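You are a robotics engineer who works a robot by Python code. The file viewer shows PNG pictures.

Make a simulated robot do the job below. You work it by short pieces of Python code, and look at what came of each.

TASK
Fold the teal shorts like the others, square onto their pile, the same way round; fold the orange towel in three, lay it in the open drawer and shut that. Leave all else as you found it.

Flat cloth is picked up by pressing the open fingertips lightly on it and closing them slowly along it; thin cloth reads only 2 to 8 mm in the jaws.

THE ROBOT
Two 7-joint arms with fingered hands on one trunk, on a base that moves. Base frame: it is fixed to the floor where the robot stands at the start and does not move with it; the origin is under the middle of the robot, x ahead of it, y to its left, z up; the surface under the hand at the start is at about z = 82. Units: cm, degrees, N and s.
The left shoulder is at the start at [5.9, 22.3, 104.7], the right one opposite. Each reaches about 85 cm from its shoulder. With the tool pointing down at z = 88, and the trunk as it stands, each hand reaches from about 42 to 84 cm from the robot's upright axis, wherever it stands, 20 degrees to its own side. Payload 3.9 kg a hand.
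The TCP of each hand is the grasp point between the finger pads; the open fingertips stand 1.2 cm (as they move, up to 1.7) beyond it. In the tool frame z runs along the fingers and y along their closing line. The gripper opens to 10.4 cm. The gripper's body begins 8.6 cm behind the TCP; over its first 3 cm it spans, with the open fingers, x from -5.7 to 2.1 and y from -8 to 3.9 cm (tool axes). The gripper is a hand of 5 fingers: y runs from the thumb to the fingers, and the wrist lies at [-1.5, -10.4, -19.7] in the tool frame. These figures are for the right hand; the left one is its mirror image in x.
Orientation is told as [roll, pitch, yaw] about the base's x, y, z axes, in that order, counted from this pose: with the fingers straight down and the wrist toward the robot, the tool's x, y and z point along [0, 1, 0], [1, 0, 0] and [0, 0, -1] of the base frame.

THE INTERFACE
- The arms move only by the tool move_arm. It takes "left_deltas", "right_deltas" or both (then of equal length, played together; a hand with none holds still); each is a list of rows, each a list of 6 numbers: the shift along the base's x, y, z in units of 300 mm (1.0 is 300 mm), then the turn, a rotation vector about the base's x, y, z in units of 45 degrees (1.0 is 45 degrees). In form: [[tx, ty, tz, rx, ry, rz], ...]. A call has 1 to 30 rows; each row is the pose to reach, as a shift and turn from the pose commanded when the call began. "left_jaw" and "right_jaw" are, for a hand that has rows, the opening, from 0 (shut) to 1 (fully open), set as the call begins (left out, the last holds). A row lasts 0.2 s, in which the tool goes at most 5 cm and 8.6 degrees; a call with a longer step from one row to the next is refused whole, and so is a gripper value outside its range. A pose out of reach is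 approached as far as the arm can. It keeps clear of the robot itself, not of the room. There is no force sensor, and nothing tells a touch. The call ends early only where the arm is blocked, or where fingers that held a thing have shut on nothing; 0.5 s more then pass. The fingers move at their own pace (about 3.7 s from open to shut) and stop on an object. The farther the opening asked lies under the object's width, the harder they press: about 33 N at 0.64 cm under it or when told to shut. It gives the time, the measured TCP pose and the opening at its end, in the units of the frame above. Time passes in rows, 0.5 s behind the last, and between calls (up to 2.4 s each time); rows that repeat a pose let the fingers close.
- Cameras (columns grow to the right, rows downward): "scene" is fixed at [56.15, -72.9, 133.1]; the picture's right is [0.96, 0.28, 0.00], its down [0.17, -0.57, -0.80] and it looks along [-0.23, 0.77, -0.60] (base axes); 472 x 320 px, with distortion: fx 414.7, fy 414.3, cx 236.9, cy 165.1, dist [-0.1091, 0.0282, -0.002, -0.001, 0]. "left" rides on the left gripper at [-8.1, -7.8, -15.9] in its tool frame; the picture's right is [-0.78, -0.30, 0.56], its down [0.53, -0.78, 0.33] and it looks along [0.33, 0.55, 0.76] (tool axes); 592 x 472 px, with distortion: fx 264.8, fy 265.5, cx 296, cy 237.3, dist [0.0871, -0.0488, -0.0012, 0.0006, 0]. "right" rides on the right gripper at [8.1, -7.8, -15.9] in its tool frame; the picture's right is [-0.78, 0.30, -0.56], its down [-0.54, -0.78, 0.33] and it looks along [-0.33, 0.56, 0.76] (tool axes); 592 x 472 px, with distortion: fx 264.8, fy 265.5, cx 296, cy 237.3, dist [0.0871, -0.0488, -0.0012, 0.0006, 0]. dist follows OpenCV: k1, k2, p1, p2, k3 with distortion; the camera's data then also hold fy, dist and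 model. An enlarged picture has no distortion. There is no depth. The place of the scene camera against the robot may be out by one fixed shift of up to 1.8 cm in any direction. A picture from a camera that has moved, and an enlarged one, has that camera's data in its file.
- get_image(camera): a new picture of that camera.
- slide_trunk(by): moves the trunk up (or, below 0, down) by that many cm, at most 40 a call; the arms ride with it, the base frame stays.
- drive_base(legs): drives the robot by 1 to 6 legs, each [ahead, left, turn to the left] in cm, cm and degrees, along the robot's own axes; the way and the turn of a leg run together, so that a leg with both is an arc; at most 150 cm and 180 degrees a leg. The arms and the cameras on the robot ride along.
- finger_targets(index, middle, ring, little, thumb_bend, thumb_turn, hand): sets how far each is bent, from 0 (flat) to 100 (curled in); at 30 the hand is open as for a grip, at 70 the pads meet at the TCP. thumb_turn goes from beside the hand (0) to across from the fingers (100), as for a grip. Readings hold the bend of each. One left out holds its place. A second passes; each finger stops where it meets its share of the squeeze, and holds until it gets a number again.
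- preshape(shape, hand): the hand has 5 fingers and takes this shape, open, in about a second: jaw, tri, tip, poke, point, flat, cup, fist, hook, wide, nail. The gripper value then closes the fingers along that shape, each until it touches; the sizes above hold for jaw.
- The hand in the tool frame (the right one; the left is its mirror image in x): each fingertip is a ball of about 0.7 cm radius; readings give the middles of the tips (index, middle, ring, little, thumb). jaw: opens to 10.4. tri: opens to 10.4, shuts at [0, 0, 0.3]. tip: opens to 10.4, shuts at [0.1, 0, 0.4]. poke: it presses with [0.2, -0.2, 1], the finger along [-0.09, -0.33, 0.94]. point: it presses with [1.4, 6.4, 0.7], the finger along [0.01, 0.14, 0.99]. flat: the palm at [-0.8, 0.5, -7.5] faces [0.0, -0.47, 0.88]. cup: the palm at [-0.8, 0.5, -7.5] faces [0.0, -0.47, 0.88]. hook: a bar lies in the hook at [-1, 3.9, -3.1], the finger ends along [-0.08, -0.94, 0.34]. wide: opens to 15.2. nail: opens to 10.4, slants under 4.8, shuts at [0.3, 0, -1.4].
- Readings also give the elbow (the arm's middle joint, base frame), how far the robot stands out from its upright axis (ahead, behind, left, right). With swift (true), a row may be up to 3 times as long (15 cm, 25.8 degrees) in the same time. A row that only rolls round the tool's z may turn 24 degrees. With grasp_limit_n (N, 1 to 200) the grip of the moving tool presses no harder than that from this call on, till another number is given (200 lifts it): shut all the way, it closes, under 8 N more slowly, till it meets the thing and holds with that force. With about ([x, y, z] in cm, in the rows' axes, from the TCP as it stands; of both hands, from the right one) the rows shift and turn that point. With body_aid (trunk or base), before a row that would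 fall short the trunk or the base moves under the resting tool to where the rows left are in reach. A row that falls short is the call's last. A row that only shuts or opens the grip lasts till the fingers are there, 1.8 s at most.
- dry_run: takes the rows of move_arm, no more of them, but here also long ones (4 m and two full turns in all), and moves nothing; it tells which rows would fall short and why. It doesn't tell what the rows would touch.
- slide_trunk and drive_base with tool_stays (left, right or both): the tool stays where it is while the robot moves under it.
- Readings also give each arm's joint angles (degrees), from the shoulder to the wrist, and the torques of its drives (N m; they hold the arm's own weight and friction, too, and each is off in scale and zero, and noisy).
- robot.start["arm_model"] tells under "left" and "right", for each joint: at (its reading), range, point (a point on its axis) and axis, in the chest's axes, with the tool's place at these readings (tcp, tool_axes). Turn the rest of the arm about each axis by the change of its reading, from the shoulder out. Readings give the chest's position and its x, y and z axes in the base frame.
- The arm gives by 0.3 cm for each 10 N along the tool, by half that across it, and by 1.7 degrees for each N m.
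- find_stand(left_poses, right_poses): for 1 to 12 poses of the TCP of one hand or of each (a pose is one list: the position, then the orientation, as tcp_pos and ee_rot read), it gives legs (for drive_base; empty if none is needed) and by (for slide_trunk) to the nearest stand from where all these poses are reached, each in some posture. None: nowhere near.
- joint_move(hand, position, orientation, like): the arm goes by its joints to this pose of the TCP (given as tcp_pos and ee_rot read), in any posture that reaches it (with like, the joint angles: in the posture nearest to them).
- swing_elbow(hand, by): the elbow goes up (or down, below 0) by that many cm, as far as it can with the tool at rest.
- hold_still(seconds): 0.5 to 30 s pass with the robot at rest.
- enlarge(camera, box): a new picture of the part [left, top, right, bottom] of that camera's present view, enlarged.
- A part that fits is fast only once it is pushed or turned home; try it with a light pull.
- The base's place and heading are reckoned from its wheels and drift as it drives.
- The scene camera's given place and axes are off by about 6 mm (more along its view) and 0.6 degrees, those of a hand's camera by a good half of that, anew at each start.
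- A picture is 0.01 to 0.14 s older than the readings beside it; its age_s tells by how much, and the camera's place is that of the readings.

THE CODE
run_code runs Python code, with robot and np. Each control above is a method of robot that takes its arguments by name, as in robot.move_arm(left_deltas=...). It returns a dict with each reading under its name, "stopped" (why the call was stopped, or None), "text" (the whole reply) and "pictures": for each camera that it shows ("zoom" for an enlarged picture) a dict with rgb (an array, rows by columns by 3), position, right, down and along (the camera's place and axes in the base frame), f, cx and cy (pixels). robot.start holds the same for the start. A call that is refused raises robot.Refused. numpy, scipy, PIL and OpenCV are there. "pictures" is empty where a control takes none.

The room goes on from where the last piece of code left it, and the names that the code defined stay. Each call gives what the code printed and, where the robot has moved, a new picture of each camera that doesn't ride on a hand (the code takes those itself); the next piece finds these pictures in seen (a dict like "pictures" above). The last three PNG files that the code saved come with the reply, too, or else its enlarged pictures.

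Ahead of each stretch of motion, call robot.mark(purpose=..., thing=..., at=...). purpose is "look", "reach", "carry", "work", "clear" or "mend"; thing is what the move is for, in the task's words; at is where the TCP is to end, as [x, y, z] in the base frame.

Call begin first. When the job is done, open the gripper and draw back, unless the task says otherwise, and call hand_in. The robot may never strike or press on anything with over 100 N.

Request:
begin()

```text
The code runs in /workdir/runs/start0.
time: 0.0
left_tcp_pos: [46.72, -0.79, 104.26]
left_ee_rot: [0.1, 0.0, 0.0]
left_grip_width: 10.37
left_shape: jaw
left_bend: [30.0, 30.0, 30.0, 30.0, 30.0, 97.0]
left_fingertips: [[-0.57, 5.76, 0.23], [1.11, 5.9, 0.43], [2.83, 5.95, 0.05], [4.31, 5.64, -1.89], [0.11, -5.9, 0.15]]
left_joint angles: [125.1, 18.2, -81.7, 104.4, 80.2, -97.2, 84.8]
left_joint torques: [13.37, 0.69, 6.69, -2.2, -0.78, -0.05, -0.08]
left_elbow: [34.5, 30.6, 118.5]
right_tcp_pos: [37.13, -39.68, 103.2]
right_ee_rot: [0.1, 0.0, -0.1]
right_grip_width: 10.37
right_shape: jaw
right_bend: [30.0, 30.0, 30.0, 30.0, 30.0, 97.0]
right_fingertips: [[0.58, 5.81, 0.38], [-1.1, 5.89, 0.38], [-2.83, 5.92, -0.01], [-4.37, 5.67, -1.91], [0.03, -5.9, 0.21]]
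right_joint angles: [47.3, 115.7, -12.9, 123.6, 106.0, -66.4, 27.3]
right_joint torques: [3.36, 9.82, 5.56, -2.96, -0.25, 0.71, 0.02]
right_elbow: [-0.9, -52.0, 116.9]
trunk travel left (down, up): [-17.2, 21.9]
robot x, y, heading: [-0.01, 0.39, 0.1]
stands out: [54.0, 42.0, 36.0, 60.0]
chest position: [2.05, -0.18, 105.35]
chest axes: [[0.9851, 0.0003, -0.1719], [0.0, 1.0, 0.0017], [0.1719, -0.0017, 0.9851]]
at 0 s; pictures: scene
```

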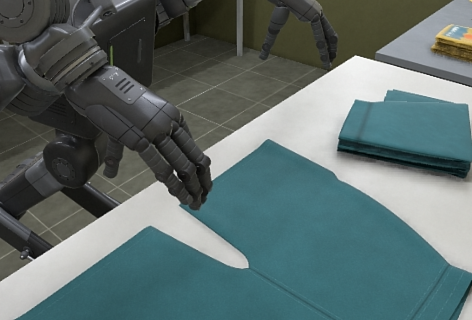

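```python
import numpy as np, cv2
from PIL import Image
print(robot.start.keys())
for k,v in robot.start.items():
    if k not in('pictures','text'): print(k, v)
P={}
for c in ['scene','left','right']:
    r=robot.get_image(camera=c)
    p=r['pictures'][c]; P[c]=p
    print({k:v for k,v in p.items() if k!='rgb'})
    im=Image.fromarray(p['rgb']); im=im.resize((im.width*2,im.height*2),Image.LANCZOS); im.save(f'{c}.png')
```

```text
dict_keys(['stopped', 'text', 'time', 'left_tcp_pos', 'left_ee_rot', 'left_grip_width', 'left_shape', 'left_bend', 'left_fingertips', 'left_joint angles', 'left_joint torques', 'left_elbow', 'right_tcp_pos', 'right_ee_rot', 'right_grip_width', 'right_shape', 'right_bend', 'right_fingertips', 'right_joint angles', 'right_joint torques', 'right_elbow', 'trunk travel left (down, up)', 'robot x, y, heading', 'stands out', 'chest position', 'chest axes', 'pictures', 'arm_model'])
stopped None
time 0.0
left_tcp_pos [46.72, -0.79, 104.26]
left_ee_rot [0.1, 0.0, 0.0]
left_grip_width 10.37
left_shape jaw
left_bend [30.0, 30.0, 30.0, 30.0, 30.0, 97.0]
left_fingertips [[-0.57, 5.76, 0.23], [1.11, 5.9, 0.43], [2.83, 5.95, 0.05], [4.31, 5.64, -1.89], [0.11, -5.9, 0.15]]
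left_joint angles [125.1, 18.2, -81.7, 104.4, 80.2, -97.2, 84.8]
left_joint torques [13.37, 0.69, 6.69, -2.2, -0.78, -0.05, -0.08]
left_elbow [34.5, 30.6, 118.5]
right_tcp_pos [37.13, -39.68, 103.2]
right_ee_rot [0.1, 0.0, -0.1]
right_grip_width 10.37
right_shape jaw
right_bend [30.0, 30.0, 30.0, 30.0, 30.0, 97.0]
right_fingertips [[0.58, 5.81, 0.38], [-1.1, 5.89, 0.38], [-2.83, 5.92, -0.01], [-4.37, 5.67, -1.91], [0.03, -5.9, 0.21]]
right_joint angles [47.3, 115.7, -12.9, 123.6, 106.0, -66.4, 27.3]
right_joint torques [3.36, 9.82, 5.56, -2.96, -0.25, 0.71, 0.02]
right_elbow [-0.9, -52.0, 116.9]
trunk travel left (down, up) [-17.2, 21.9]
robot x, y, heading [-0.01, 0.39, 0.1]
stands out [54.0, 42.0, 36.0, 60.0]
chest position [2.05, -0.18, 105.35]
chest axes [[0.9851, 0.0003, -0.1719], [0.0, 1.0, 0.0017], [0.1719, -0.0017, 0.9851]]
arm_model {'left': {'at': [125.08, 18.16, -81.67, 104.37, 80.23, -97.16, 84.83], 'range': [[-66.0, 170.0], [-23.0, 147.0], [-147.0, 147.0], [2.0, 144.0], [-164.0, 164.0], [-115.0, 115.0], [-172.0, 172.0]], 'point': [[3.91, 15.54, 0.02], [3.91, 22.49, 0.01], [11.55, 25.56, 5.38], [29.71, 30.84, 18.5], [31.02, 21.42, 21.18], [30.41, 1.11, 24.32], [34.43, 1.1, 20.56]], 'axis': [[-0.0003, -1.0, 0.0017], [-0.5753, 0.0016, 0.8179], [-0.7773, -0.3124, -0.5461], [0.6061, -0.1391, -0.7831], [0.0295, 0.9878, -0.1527], [-0.6804, -0.092, -0.727], [-0.7302, 0.0012, 0.6833]], 'slides': [False, False, False, False, False, False, False], 'tcp': [44.09, -0.42, 6.69], 'tool_axes': [[-0.0004, 1.0, -0.0022], [0.9851, 0.0008, 0.172], [0.172, -0.0021, -0.9851]]}, 'right': {'at': [47.3, 115.7, -12.87, 123.61, 106.03, -66.38, 27.27], 'range': [[-66.0, 170.0], [-23.0, 147.0], [-147.0, 147.0], [2.0, 144.0], [-164.0, 164.0], [-115.0, 115.0], [-172.0, 172.0]], 'point': [[3.9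, -15.17, 0.08], [3.9, -22.12, 0.09], [0.76, -30.97, 2.99], [-4.94, -51.81, 10.93], [3.64, -49.37, 15.17], [21.11, -40.76, 21.76], [25.13, -40.77, 18.0]], 'axis': [[-0.0003, -1.0, 0.0017], [-0.6775, -0.0011, -0.7355], [-0.3193, -0.9004, 0.2954], [-0.4951, 0.4243, 0.7582], [0.8497, 0.4187, 0.3206], [0.3111, -0.8889, 0.3363], [0.7305, -0.0027, -0.6829]], 'slides': [False, False, False, False, False, False, False], 'tcp': [34.81, -39.32, 4.13], 'tool_axes': [[0.002, 1.0, -0.0018], [0.985, -0.0017, 0.1724], [0.1724, -0.0021, -0.985]]}}
{'position': array([ 56.15, -72.9 , 133.1 ]), 'right': array([0.9594, 0.2822, 0.    ]), 'down': array([ 0.1682, -0.5719, -0.8029]), 'along': array([-0.2266,  0.7703, -0.5961]), 'f': 414.7, 'cx': 236.9, 'cy': 165.1, 'fy': 414.3, 'dist': array([-0.1091,  0.0282, -0.002 , -0.001 ,  0.    ]), 'model': 'radial', 'age_s': 0.048}
{'position': array([ 38.82,  -8.98, 120.14]), 'right': array([-0.2976, -0.7744, -0.5584]), 'down': array([-0.7757,  0.5371, -0.3315]), 'along': array([ 0.5565,  0.3344, -0.7605]), 'f': 264.8, 'cx': 296.0, 'cy': 237.3, 'fy': 265.5, 'dist': array([ 0.0871, -0.0488, -0.0012,  0.0006,  0.    ]), 'model': 'radial', 'age_s': 0.032}
{'position': array([ 29.25, -31.52, 119.17]), 'right': array([ 0.2924, -0.7783,  0.5557]), 'down': array([-0.7789, -0.531 , -0.3338]), 'along': array([ 0.5548, -0.3352, -0.7615]), 'f': 264.8, 'cx': 296.0, 'cy': 237.3, 'fy': 265.5, 'dist': array([ 0.0871, -0.0488, -0.0012,  0.0006,  0.    ]), 'model': 'radial', 'age_s': 0.04}
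at 0 s; pictures: scene.png, left.png, right.png
```

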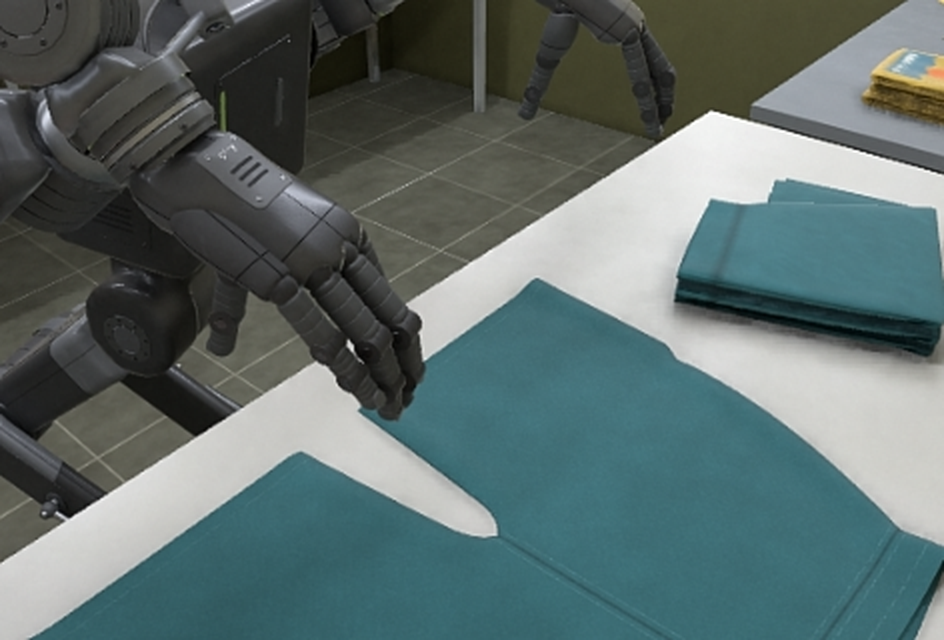

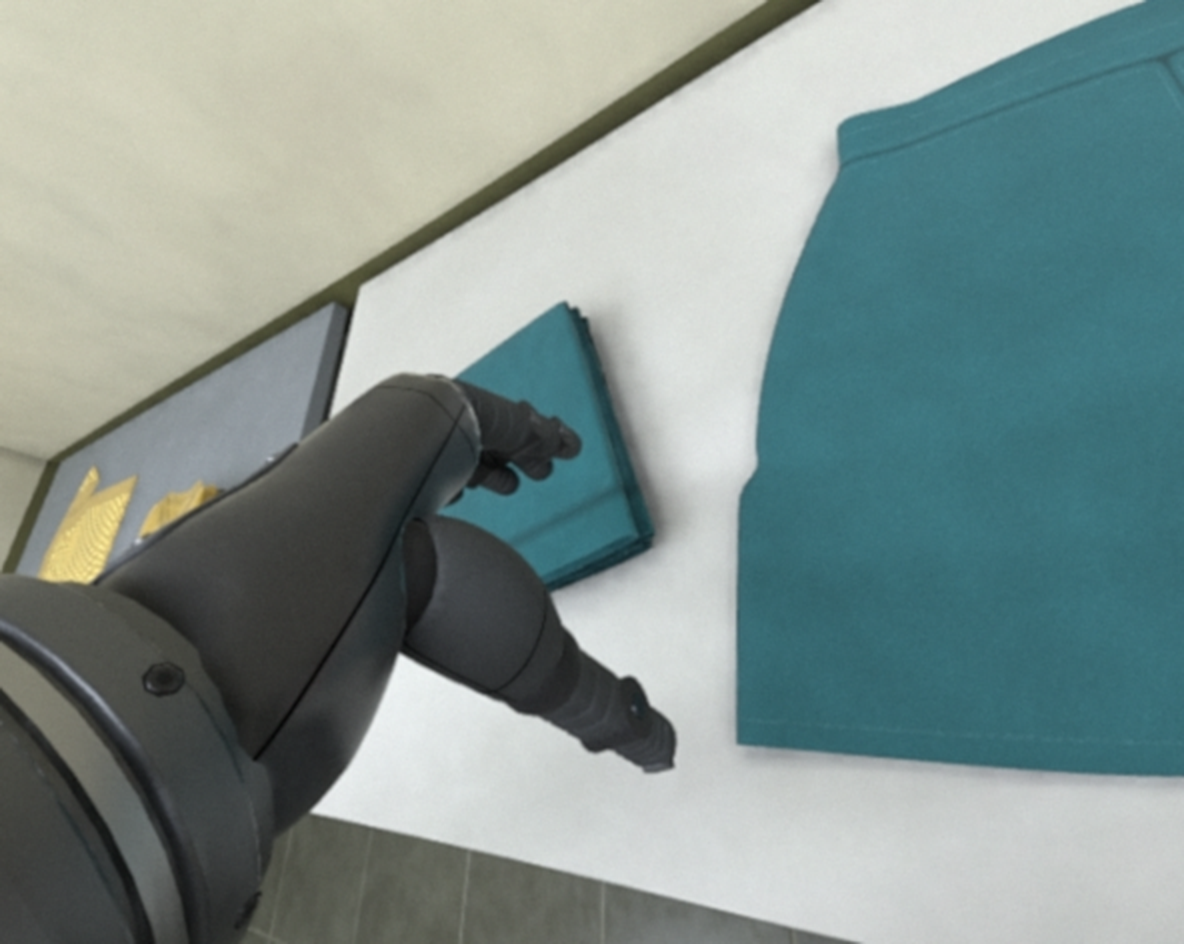

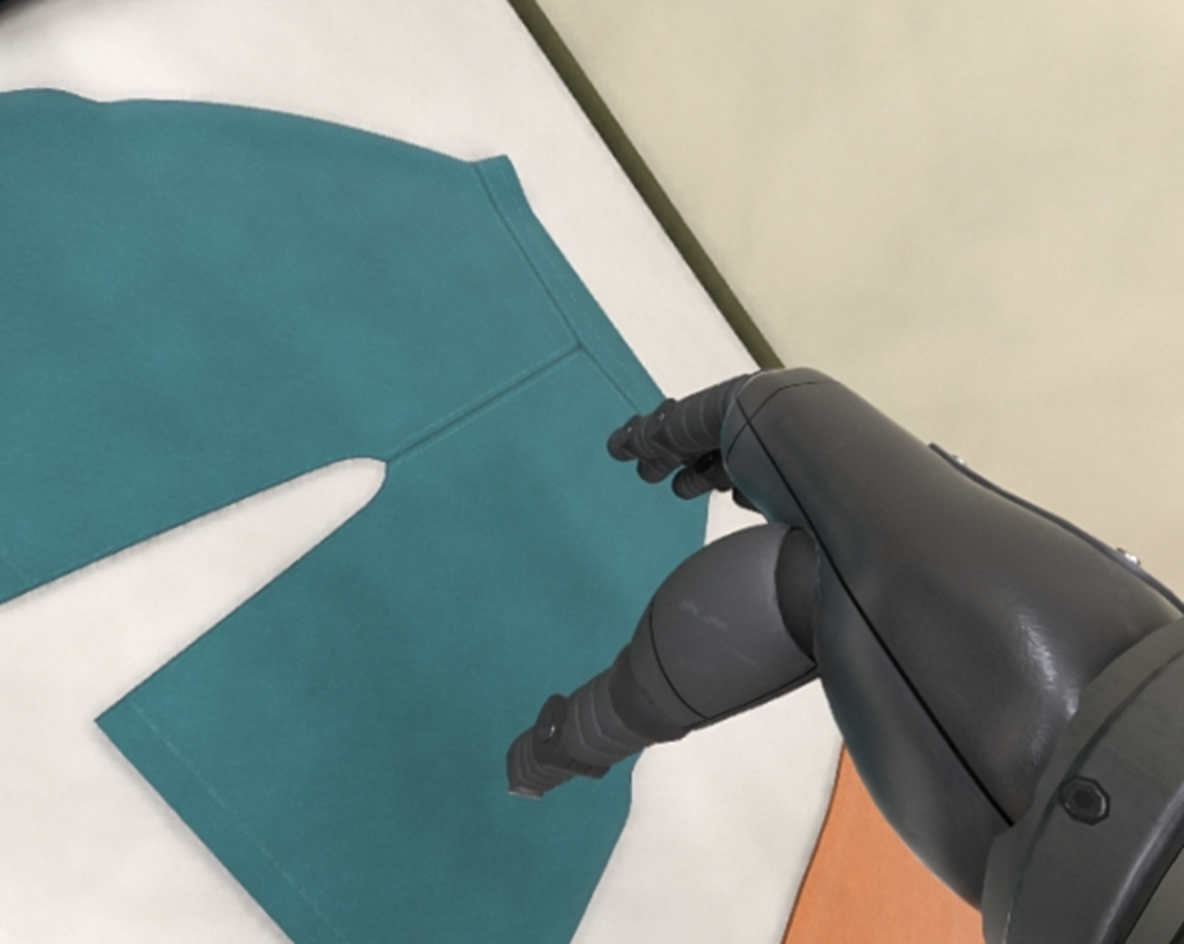

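```python
from scipy.spatial.transform import Rotation as Rot
def Kd(p):
    K=np.array([[p['f'],0,p['cx']],[0,p.get('fy',p['f']),p['cy']],[0,0,1.]]); d=np.array(p.get('dist',np.zeros(5)),float); return K,d
def proj(p,X):
    X=np.atleast_2d(np.array(X,float)); R=np.array([p['right'],p['down'],p['along']]); c=(X-p['position'])@R.T
    K,d=Kd(p); z=np.maximum(c[:,2],1e-6); x=c[:,0]/z; y=c[:,1]/z; r2=x*x+y*y
    rad=1+d[0]*r2+d[1]*r2**2+d[4]*r2**3
    xd=x*rad+2*d[2]*x*y+d[3]*(r2+2*x*x); yd=y*rad+d[2]*(r2+2*y*y)+2*d[3]*x*y
    uv=np.c_[K[0,0]*xd+K[0,2],K[1,1]*yd+K[1,2]]
    bad=(c[:,2]<=0.1)|(r2>2.3); uv[bad]=-1e4
    return uv
def ray(p,uv):
    K,d=Kd(p); n=cv2.undistortPointsIter(np.array(uv,float).reshape(-1,1,2),K,d,None,None,(3,60,1e-9)).reshape(-1,2)
    D=n[:,:1]*p['right']+n[:,1:]*p['down']+p['along']; return D/np.linalg.norm(D,axis=1,keepdims=True)
def onz(p,uv,z=82.):
    D=ray(p,uv); t=(z-p['position'][2])/D[:,2]; return p['position']+D*t[:,None]
def tri(obs):
    A=np.zeros((3,3));b=np.zeros(3)
    for p,uv in obs:
        d=ray(p,[uv])[0]; M=np.eye(3)-np.outer(d,d); A+=M; b+=M@p['position']
    X=np.linalg.solve(A,b); return X,[round(float(np.linalg.norm(np.cross(X-p['position'],ray(p,[uv])[0]))),2) for p,uv in obs]
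def ortho(p,z=82.,xr=(15,100),yr=(-90,50),s=7,grid=10):
    # up = +x, left=+y
    xs=np.arange(xr[1],xr[0],-1/s); ys=np.arange(yr[1],yr[0],-1/s)
    XX,YY=np.meshgrid(xs,ys,indexing='ij'); uv=proj(p,np.c_[XX.ravel(),YY.ravel(),np.full(XX.size,z)]).astype(np.float32).reshape(*XX.shape,2)
    im=cv2.remap(np.ascontiguousarray(p['rgb']),uv[...,0],uv[...,1],cv2.INTER_CUBIC)
    if grid:
        ov=im.copy()
        for x in np.arange(np.ceil(xr[0]/grid)*grid,xr[1],grid):
            r=int(round((xr[1]-x)*s)); cv2.line(ov,(0,r),(im.shape[1],r),(255,0,0),1)
        for y in np.arange(np.ceil(yr[0]/grid)*grid,yr[1],grid):
            c=int(round((yr[1]-y)*s)); cv2.line(ov,(c,0),(c,im.shape[0]),(255,0,0),1)
        im=cv2.addWeighted(im,.7,ov,.3,0)
        for x in np.arange(np.ceil(xr[0]/grid)*grid,xr[1],grid):
            cv2.putText(im,f'{x:.0f}',(2,int((xr[1]-x)*s)-2),0,.45,(255,60,0),1)
        for y in np.arange(np.ceil(yr[0]/grid)*grid,yr[1],grid):
            cv2.putText(im,f'{y:.0f}',(int((yr[1]-y)*s)+2,13),0,.45,(255,60,0),1)
    return im
def save(im,n): Image.fromarray(im).save(n)
for c in P: save(ortho(P[c],s=8),f'o_{c}.png')
P0=dict(P)
```

```text
at 0 s; pictures: o_scene.png, o_left.png, o_right.png
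```

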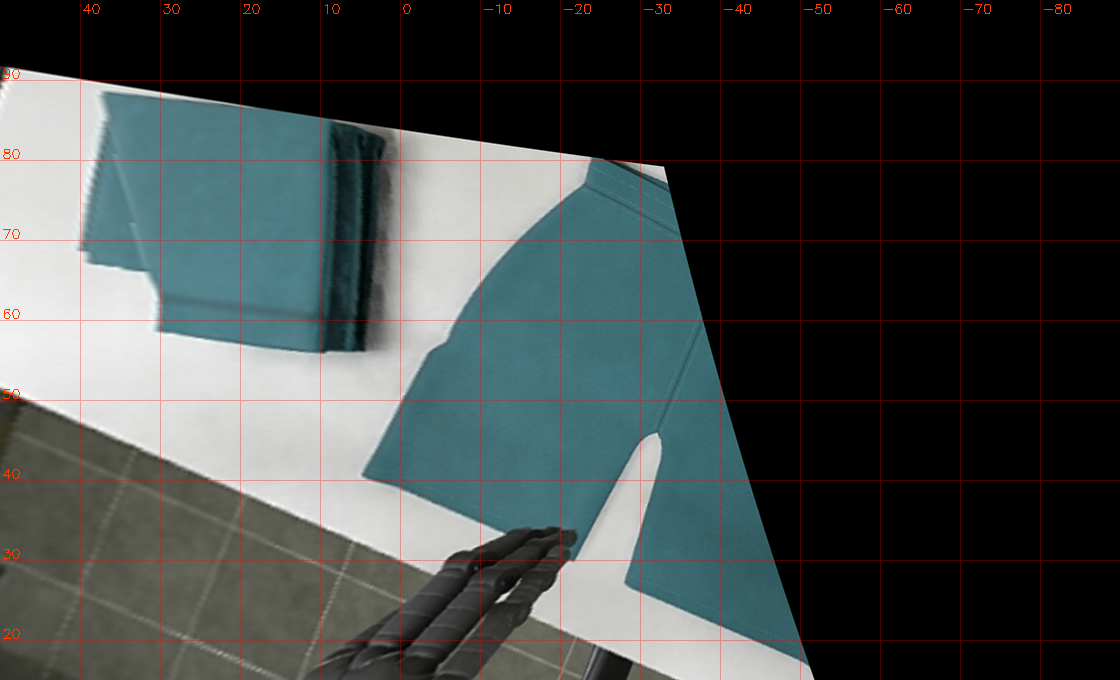

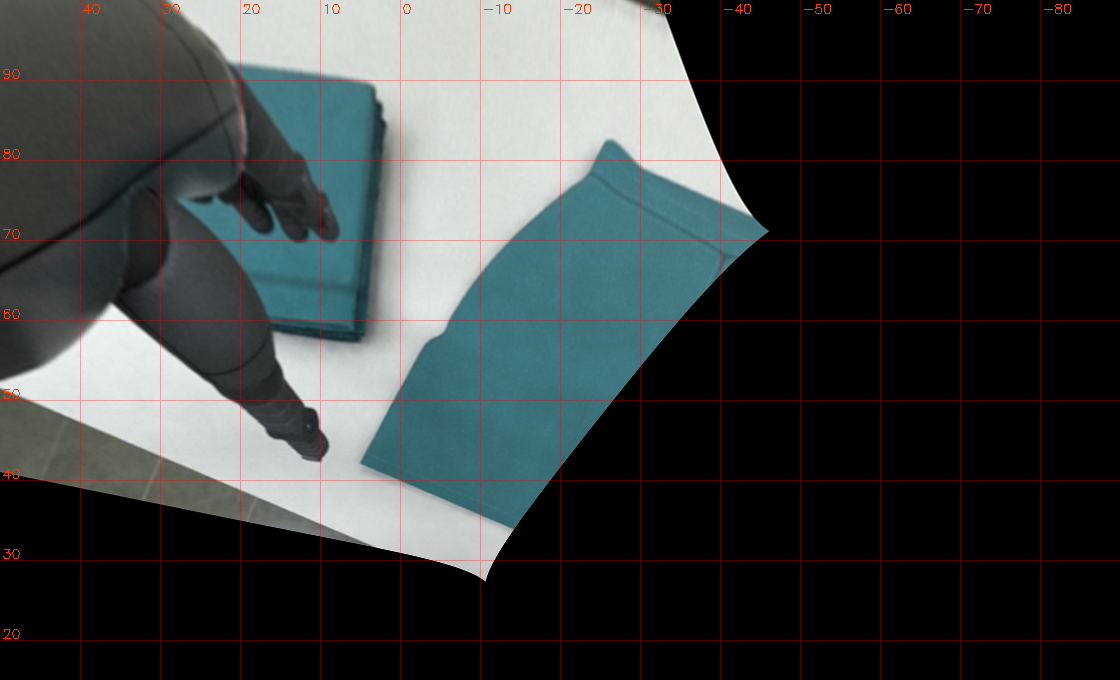

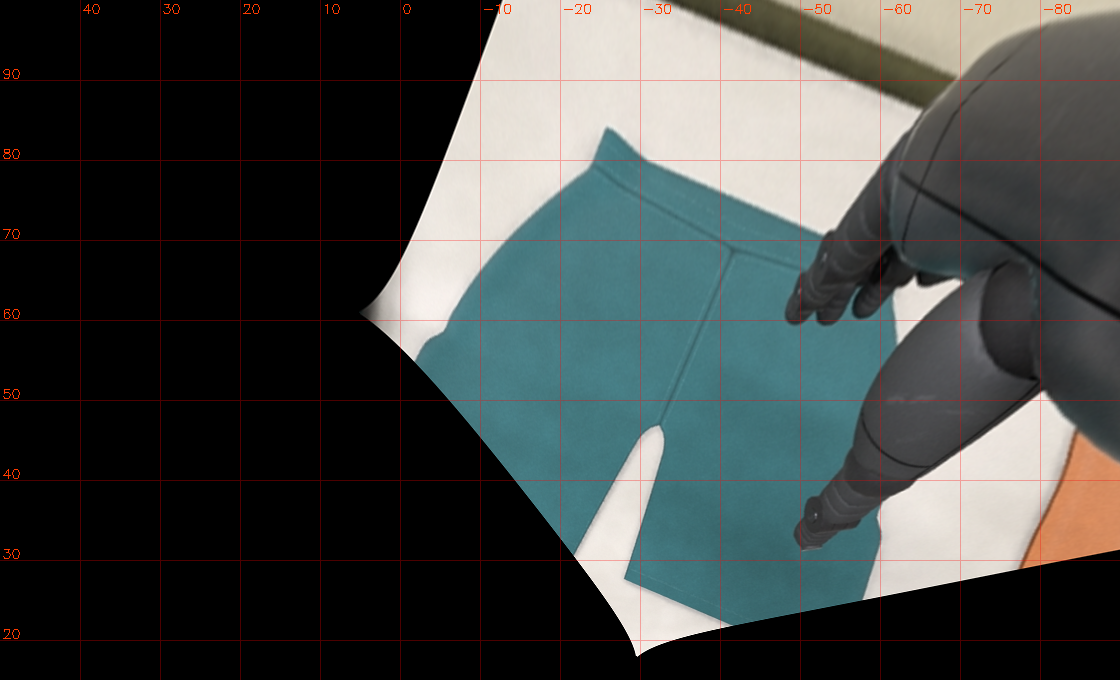

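```python
r=robot.enlarge(camera='scene',box=[325,75,472,190]); Z1=r['pictures']['zoom']; print({k:(v if k!='rgb' else v.shape) for k,v in Z1.items()})
save(Z1['rgb'],'z1.png')
r=robot.enlarge(camera='left',box=[210,135,350,305]); Z2=r['pictures']['zoom']; save(Z2['rgb'],'z2.png')
r=robot.enlarge(camera='left',box=[0,130,190,310]); Z3=r['pictures']['zoom']; save(Z3['rgb'],'z3.png')
```

```text
{'position': array([ 56.15, -72.9 , 133.1 ]), 'right': array([0.9594, 0.2822, 0.    ]), 'down': array([ 0.1682, -0.5719, -0.8029]), 'along': array([-0.2266,  0.7703, -0.5961]), 'f': 1104.7, 'cx': -208.4, 'cy': 249.1, 'age_s': 0.048, 'rgb': (319, 472, 3)}
at 0 s; pictures: z1.png, z2.png, z3.png
```

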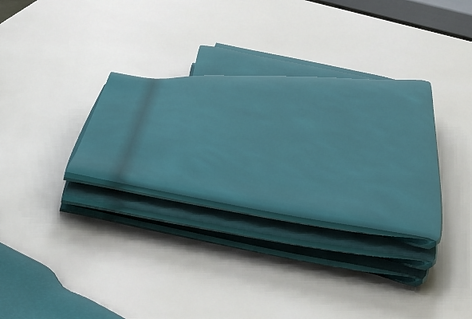

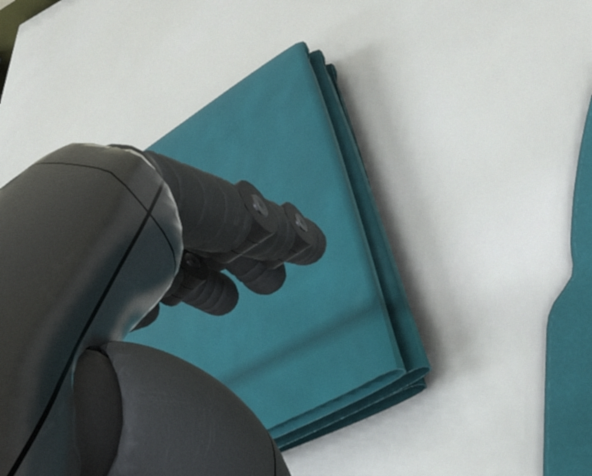

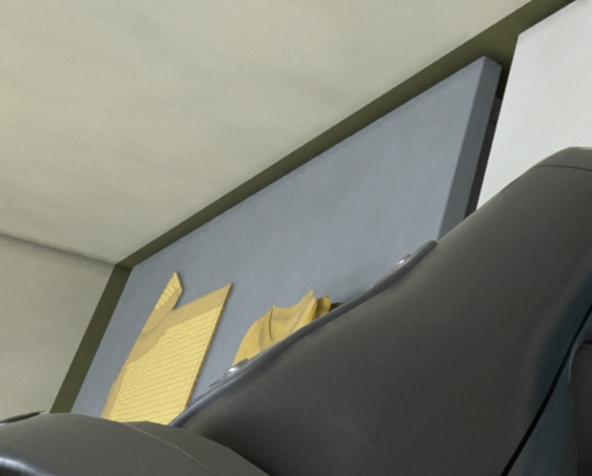

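```python
def up(im,k=2): return cv2.resize(im,None,fx=k,fy=k,interpolation=cv2.INTER_CUBIC)
def gam(im,g=.65): return (255*(im/255.)**g).astype(np.uint8)
r=robot.enlarge(camera='scene',box=[330,85,410,160]); Za=r['pictures']['zoom']; save(gam(up(Za['rgb'],2.5)),'z1.png')
r=robot.enlarge(camera='scene',box=[395,85,472,185]); Zb=r['pictures']['zoom']; save(gam(up(Zb['rgb'],2.5)),'z2.png')
save(gam(up(Z1['rgb'],2.5)),'z3.png')
```

```text
at 0 s; pictures: z1.png, z2.png, z3.png
```

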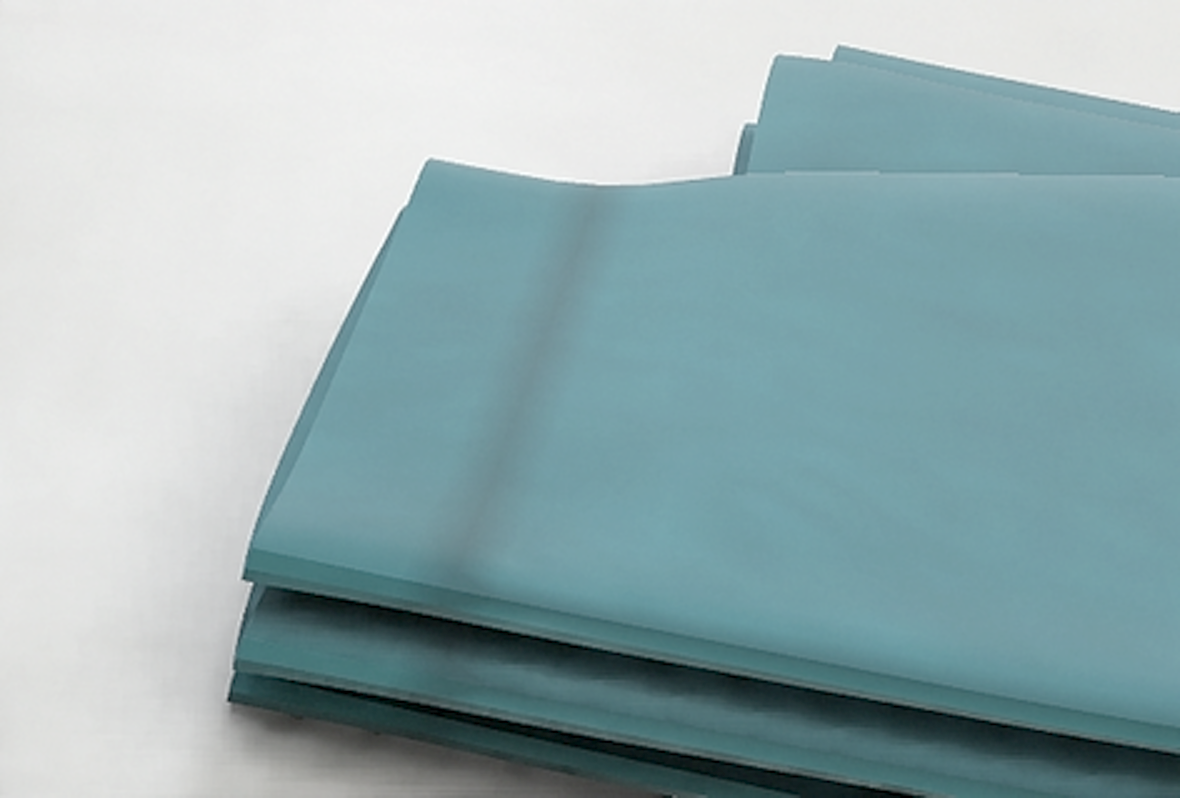

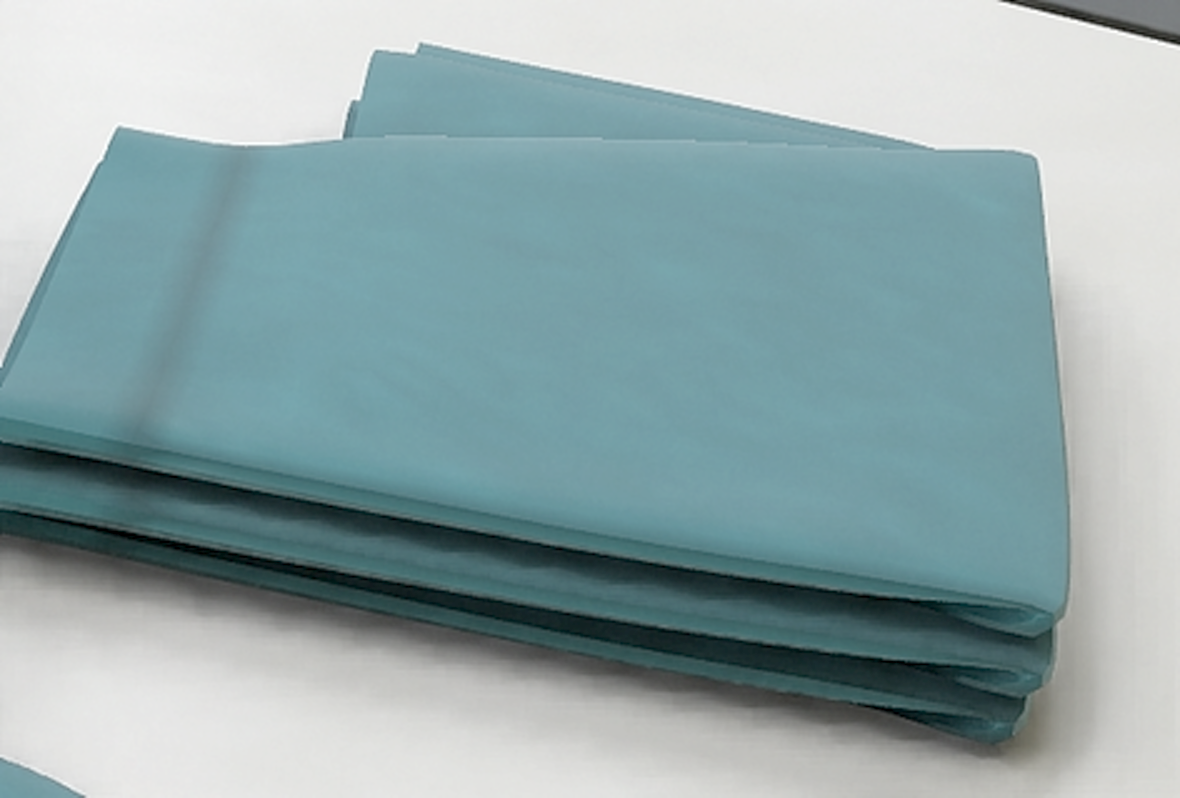

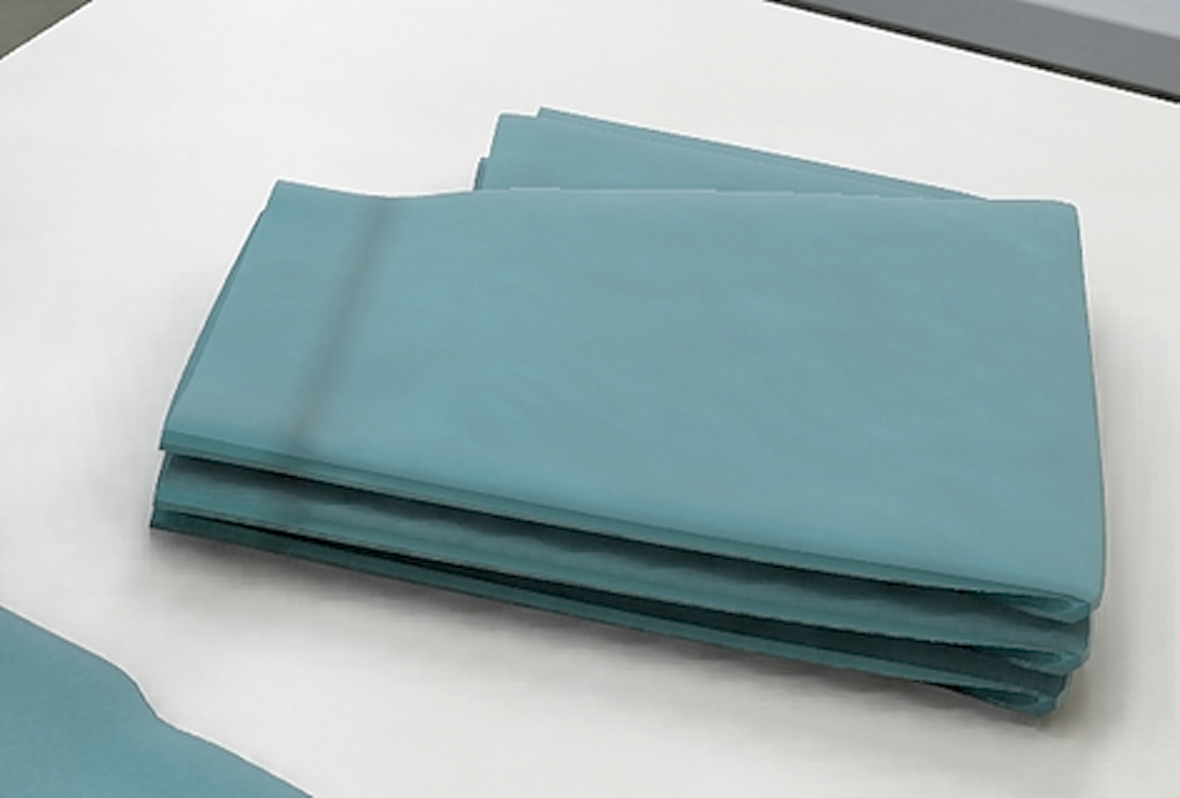

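```python
obs={
 'hemL':{'left':(737.5/2-.25,743/2-.25),'scene':(537/2-.25,278/2-.25)},
 'notchL':{'left':(757/2-.25,466/2-.25),'right':(100/2-.25,102/2-.25),'scene':(678/2-.25,358/2-.25)},
 'wbL':{'left':(839/2-.25,168/2-.25),'right':(472/2-.25,162/2-.25),'scene':(897/2-.25,526/2-.25)},
 'waistL':{'left':(842/2-.25,120/2-.25),'right':(507/2-.25,155/2-.25)},
 'junction':{'left':(1160/2-.25,60/2-.25),'right':(581/2-.25,346/2-.25)},
 'crotch':{'right':(386/2-.25,462/2-.25),'scene':(498/2-.25,536/2-.25)},
 'hemRin':{'right':(95/2-.25,720/2-.25),'scene':(301/2-.25,452/2-.25)},
}
for k,o in obs.items():
    if 'left' in o and 'right' in o: print(k,'L-R',*tri([(P0[c],o[c]) for c in ('left','right')]))
    print(k,'all',*tri([(P0[c],o[c]) for c in o]))
    for c in o: print('    ',c,onz(P0[c],[o[c]],82.3)[0].round(1))
A=np.radians(-22.7); EU=np.array([np.cos(A),np.sin(A),0]); EV=np.array([-np.sin(A),np.cos(A),0]); EZ=np.array([0,0,1.])
RT=np.c_[EU,EV,EZ]
def toT(X): return np.array(X)@RT
def frT(X): return np.array(X)@RT.T
def orthoT(p,z=82.3,ur=(20,115),vr=(-70,75),s=8,grid=10):
    q=dict(p); 
    for k in('position','right','down','along'): q[k]=toT(p[k])
    return ortho(q,z,ur,vr,s,grid)
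for c in P0: save(orthoT(P0[c]),f'o_{c}.png')
```

```text
hemL all [41.44238472  4.53756021 82.41428197] [0.7, 0.7]
     left [42.1  4.8 82.3]
     scene [40.8  4.3 82.3]
notchL L-R [58.55825842 -5.4403821  82.03241543] [0.09, 0.09]
notchL all [57.93341341 -5.76128785 82.53983625] [0.38, 0.29, 0.53]
     left [58.3 -5.4 82.3]
     right [58.4 -5.6 82.3]
     scene [57.5 -5.9 82.3]
wbL L-R [ 79.08075227 -23.79769731  81.8103195 ] [0.41, 0.41]
wbL all [ 76.95766646 -23.65573338  83.28308048] [0.65, 0.75, 0.53]
     left [ 78.  -23.4  82.3]
     right [ 79.1 -24.   82.3]
     scene [ 76.8 -23.   82.3]
waistL L-R [ 81.93095984 -25.99631666  83.12523958] [0.36, 0.36]
waistL all [ 81.93095984 -25.99631666  83.12523958] [0.36, 0.36]
     left [ 82.4 -26.1  82.3]
     right [ 83.8 -25.9  82.3]
junction L-R [ 69.51030126 -41.8282453   80.74069589] [0.44, 0.44]
junction all [ 69.51030126 -41.8282453   80.74069589] [0.44, 0.44]
     left [ 67.8 -40.1  82.3]
     right [ 68.5 -41.6  82.3]
crotch all [ 46.39257119 -32.50254521  82.72406791] [0.24, 0.24]
     right [ 46.8 -32.4  82.3]
     scene [ 46.1 -32.4  82.3]
hemRin all [ 27.55426482 -28.13123637  82.1723131 ] [0.21, 0.21]
     right [ 27.7 -28.   82.3]
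     scene [ 27.5 -28.4  82.3]
at 0 s; pictures: o_scene.png, o_left.png, o_right.png
```

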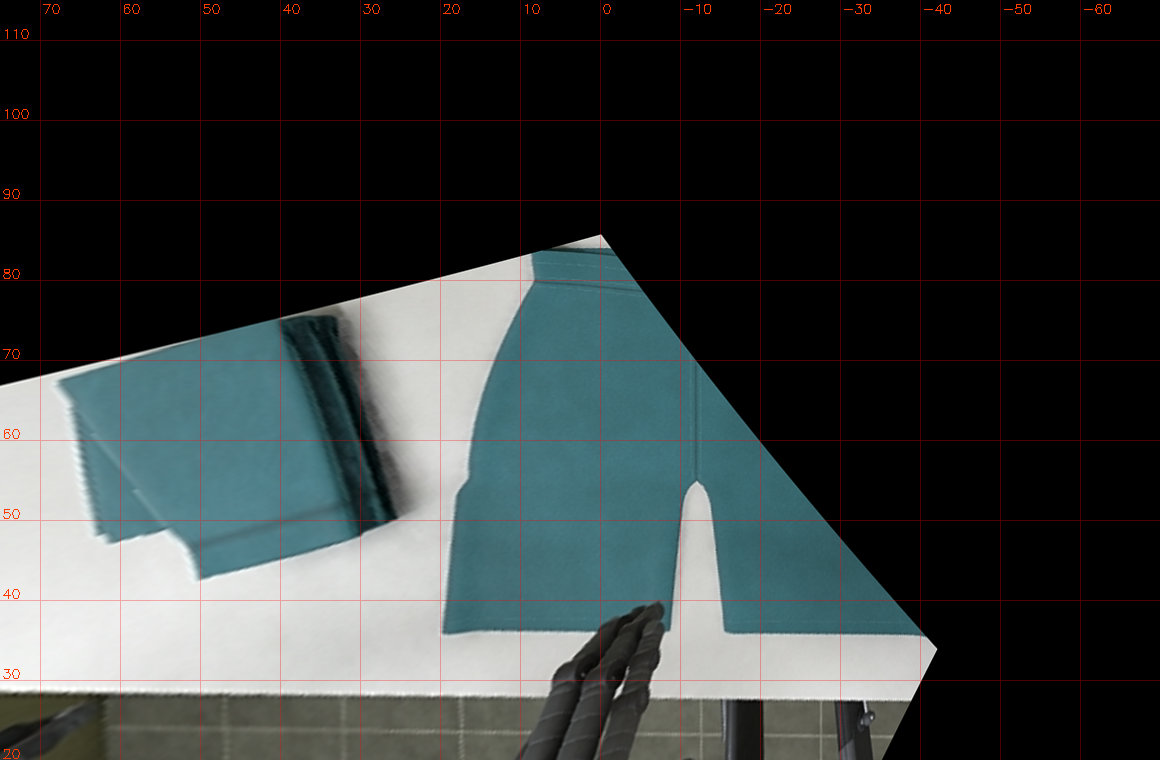

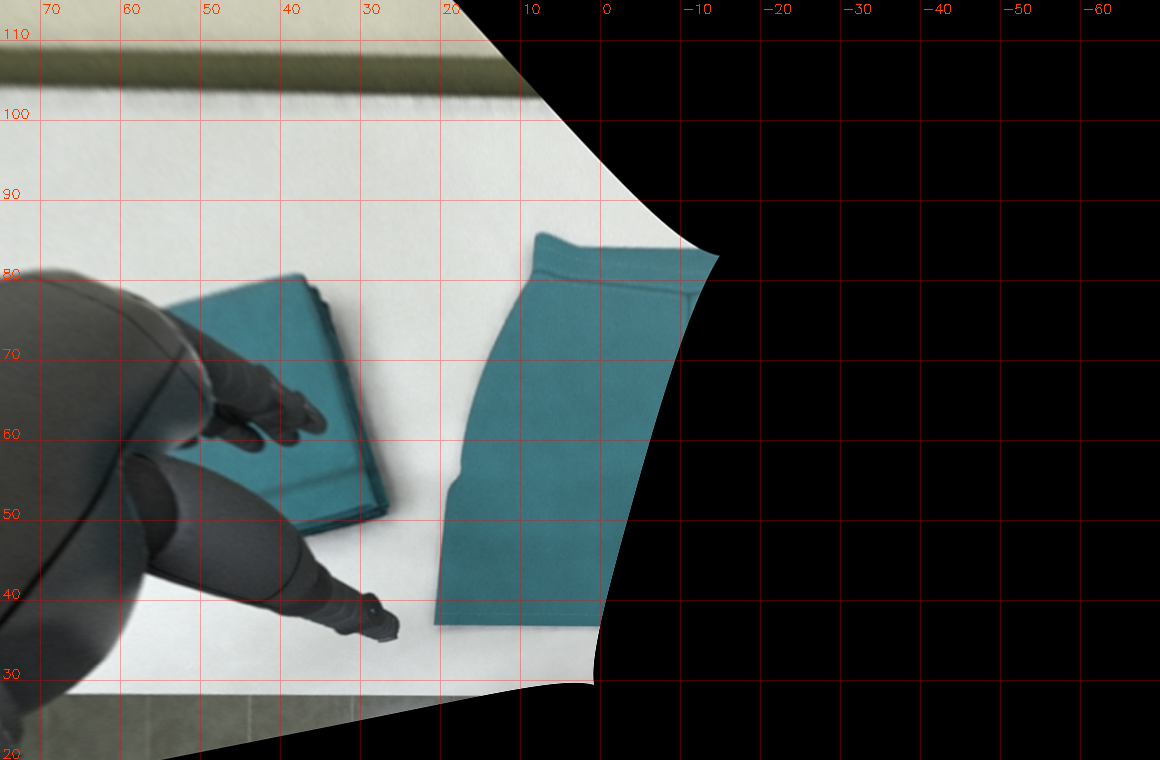

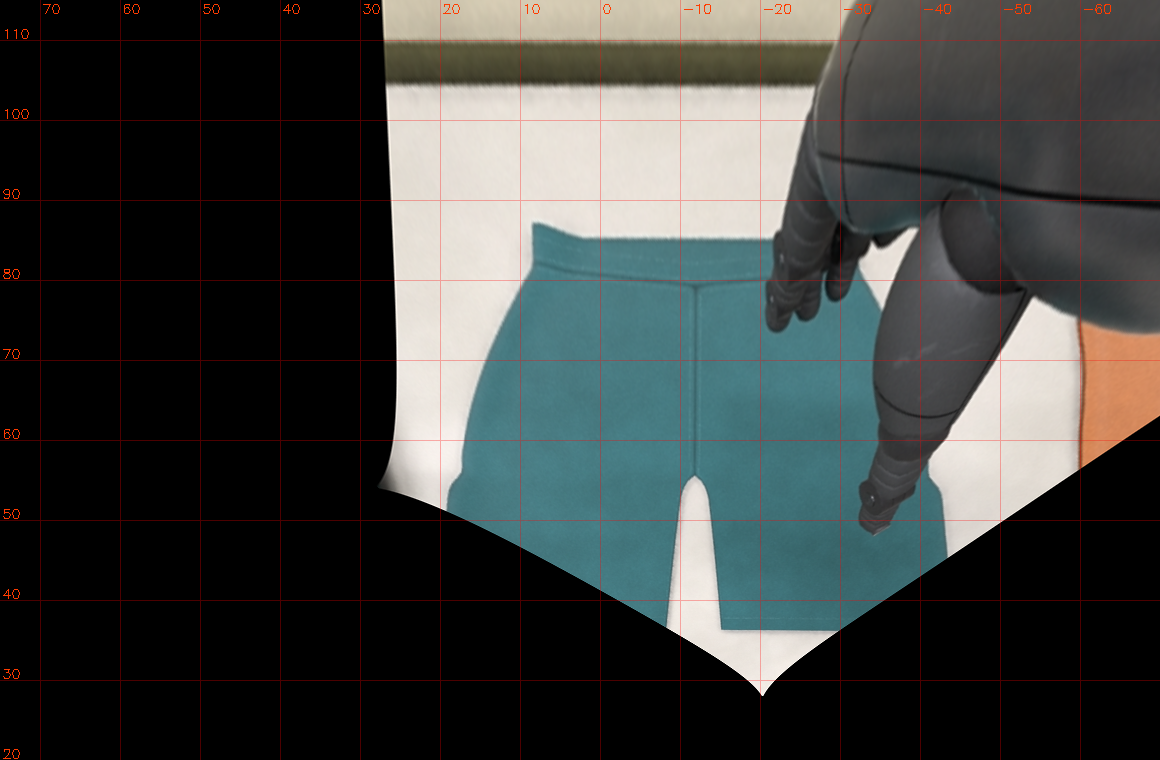

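```python
for k,(a,b) in {'nearR_top':((162/2.5,434/2.5),(402,371)),'farR_top':((1101/2.5,592/2.5),(305,42)),'nearR_bot':((151/2.5,527/2.5),(426,385)),'farR_bot':((1055/2.5,705/2.5),(336,66))}.items():
    X,e=tri([(Z1,a),(Z2,b)]); print(k,toT(X).round(1),e)
for k,a,z in [('nearL_top',(277/2.5,181/2.5),86.5),('farL_top',(1075/2.5,203/2.5),86.5),('hemL',(500/2.5,114/2.5),85.8),('nearR',(162/2.5,434/2.5),86.5),('farR',(1101/2.5,592/2.5),86.5)]:
    print(k,toT(onz(Z1,[a],z)[0]).round(1))
save(orthoT(Z1,86.5,(35,85),(15,75),16,5),'z1.png')
save(orthoT(P0['left'],86.5,(35,85),(15,75),16,5),'z2.png')
r=robot.enlarge(camera='scene',box=[380,235,472,320]); Zc=r['pictures']['zoom']; save(gam(up(Zc['rgb'],2.5)),'z3.png')
```

```text
nearR_top [50.4 25.7 85.9] [0.41, 0.41]
farR_top [75.6 33.3 86.8] [0.01, 0.01]
nearR_bot [50.5 26.1 82.2] [0.52, 0.52]
farR_bot [75.8 32.9 83.1] [0.18, 0.18]
nearL_top [45.8 42.  86.5]
farL_top [68.6 58.4 86.5]
hemL [49.5 53.8 85.8]
nearR [50.7 24.2 86.5]
farR [75.6 33.7 86.5]
at 0 s; pictures: z1.png, z2.png, z3.png
```

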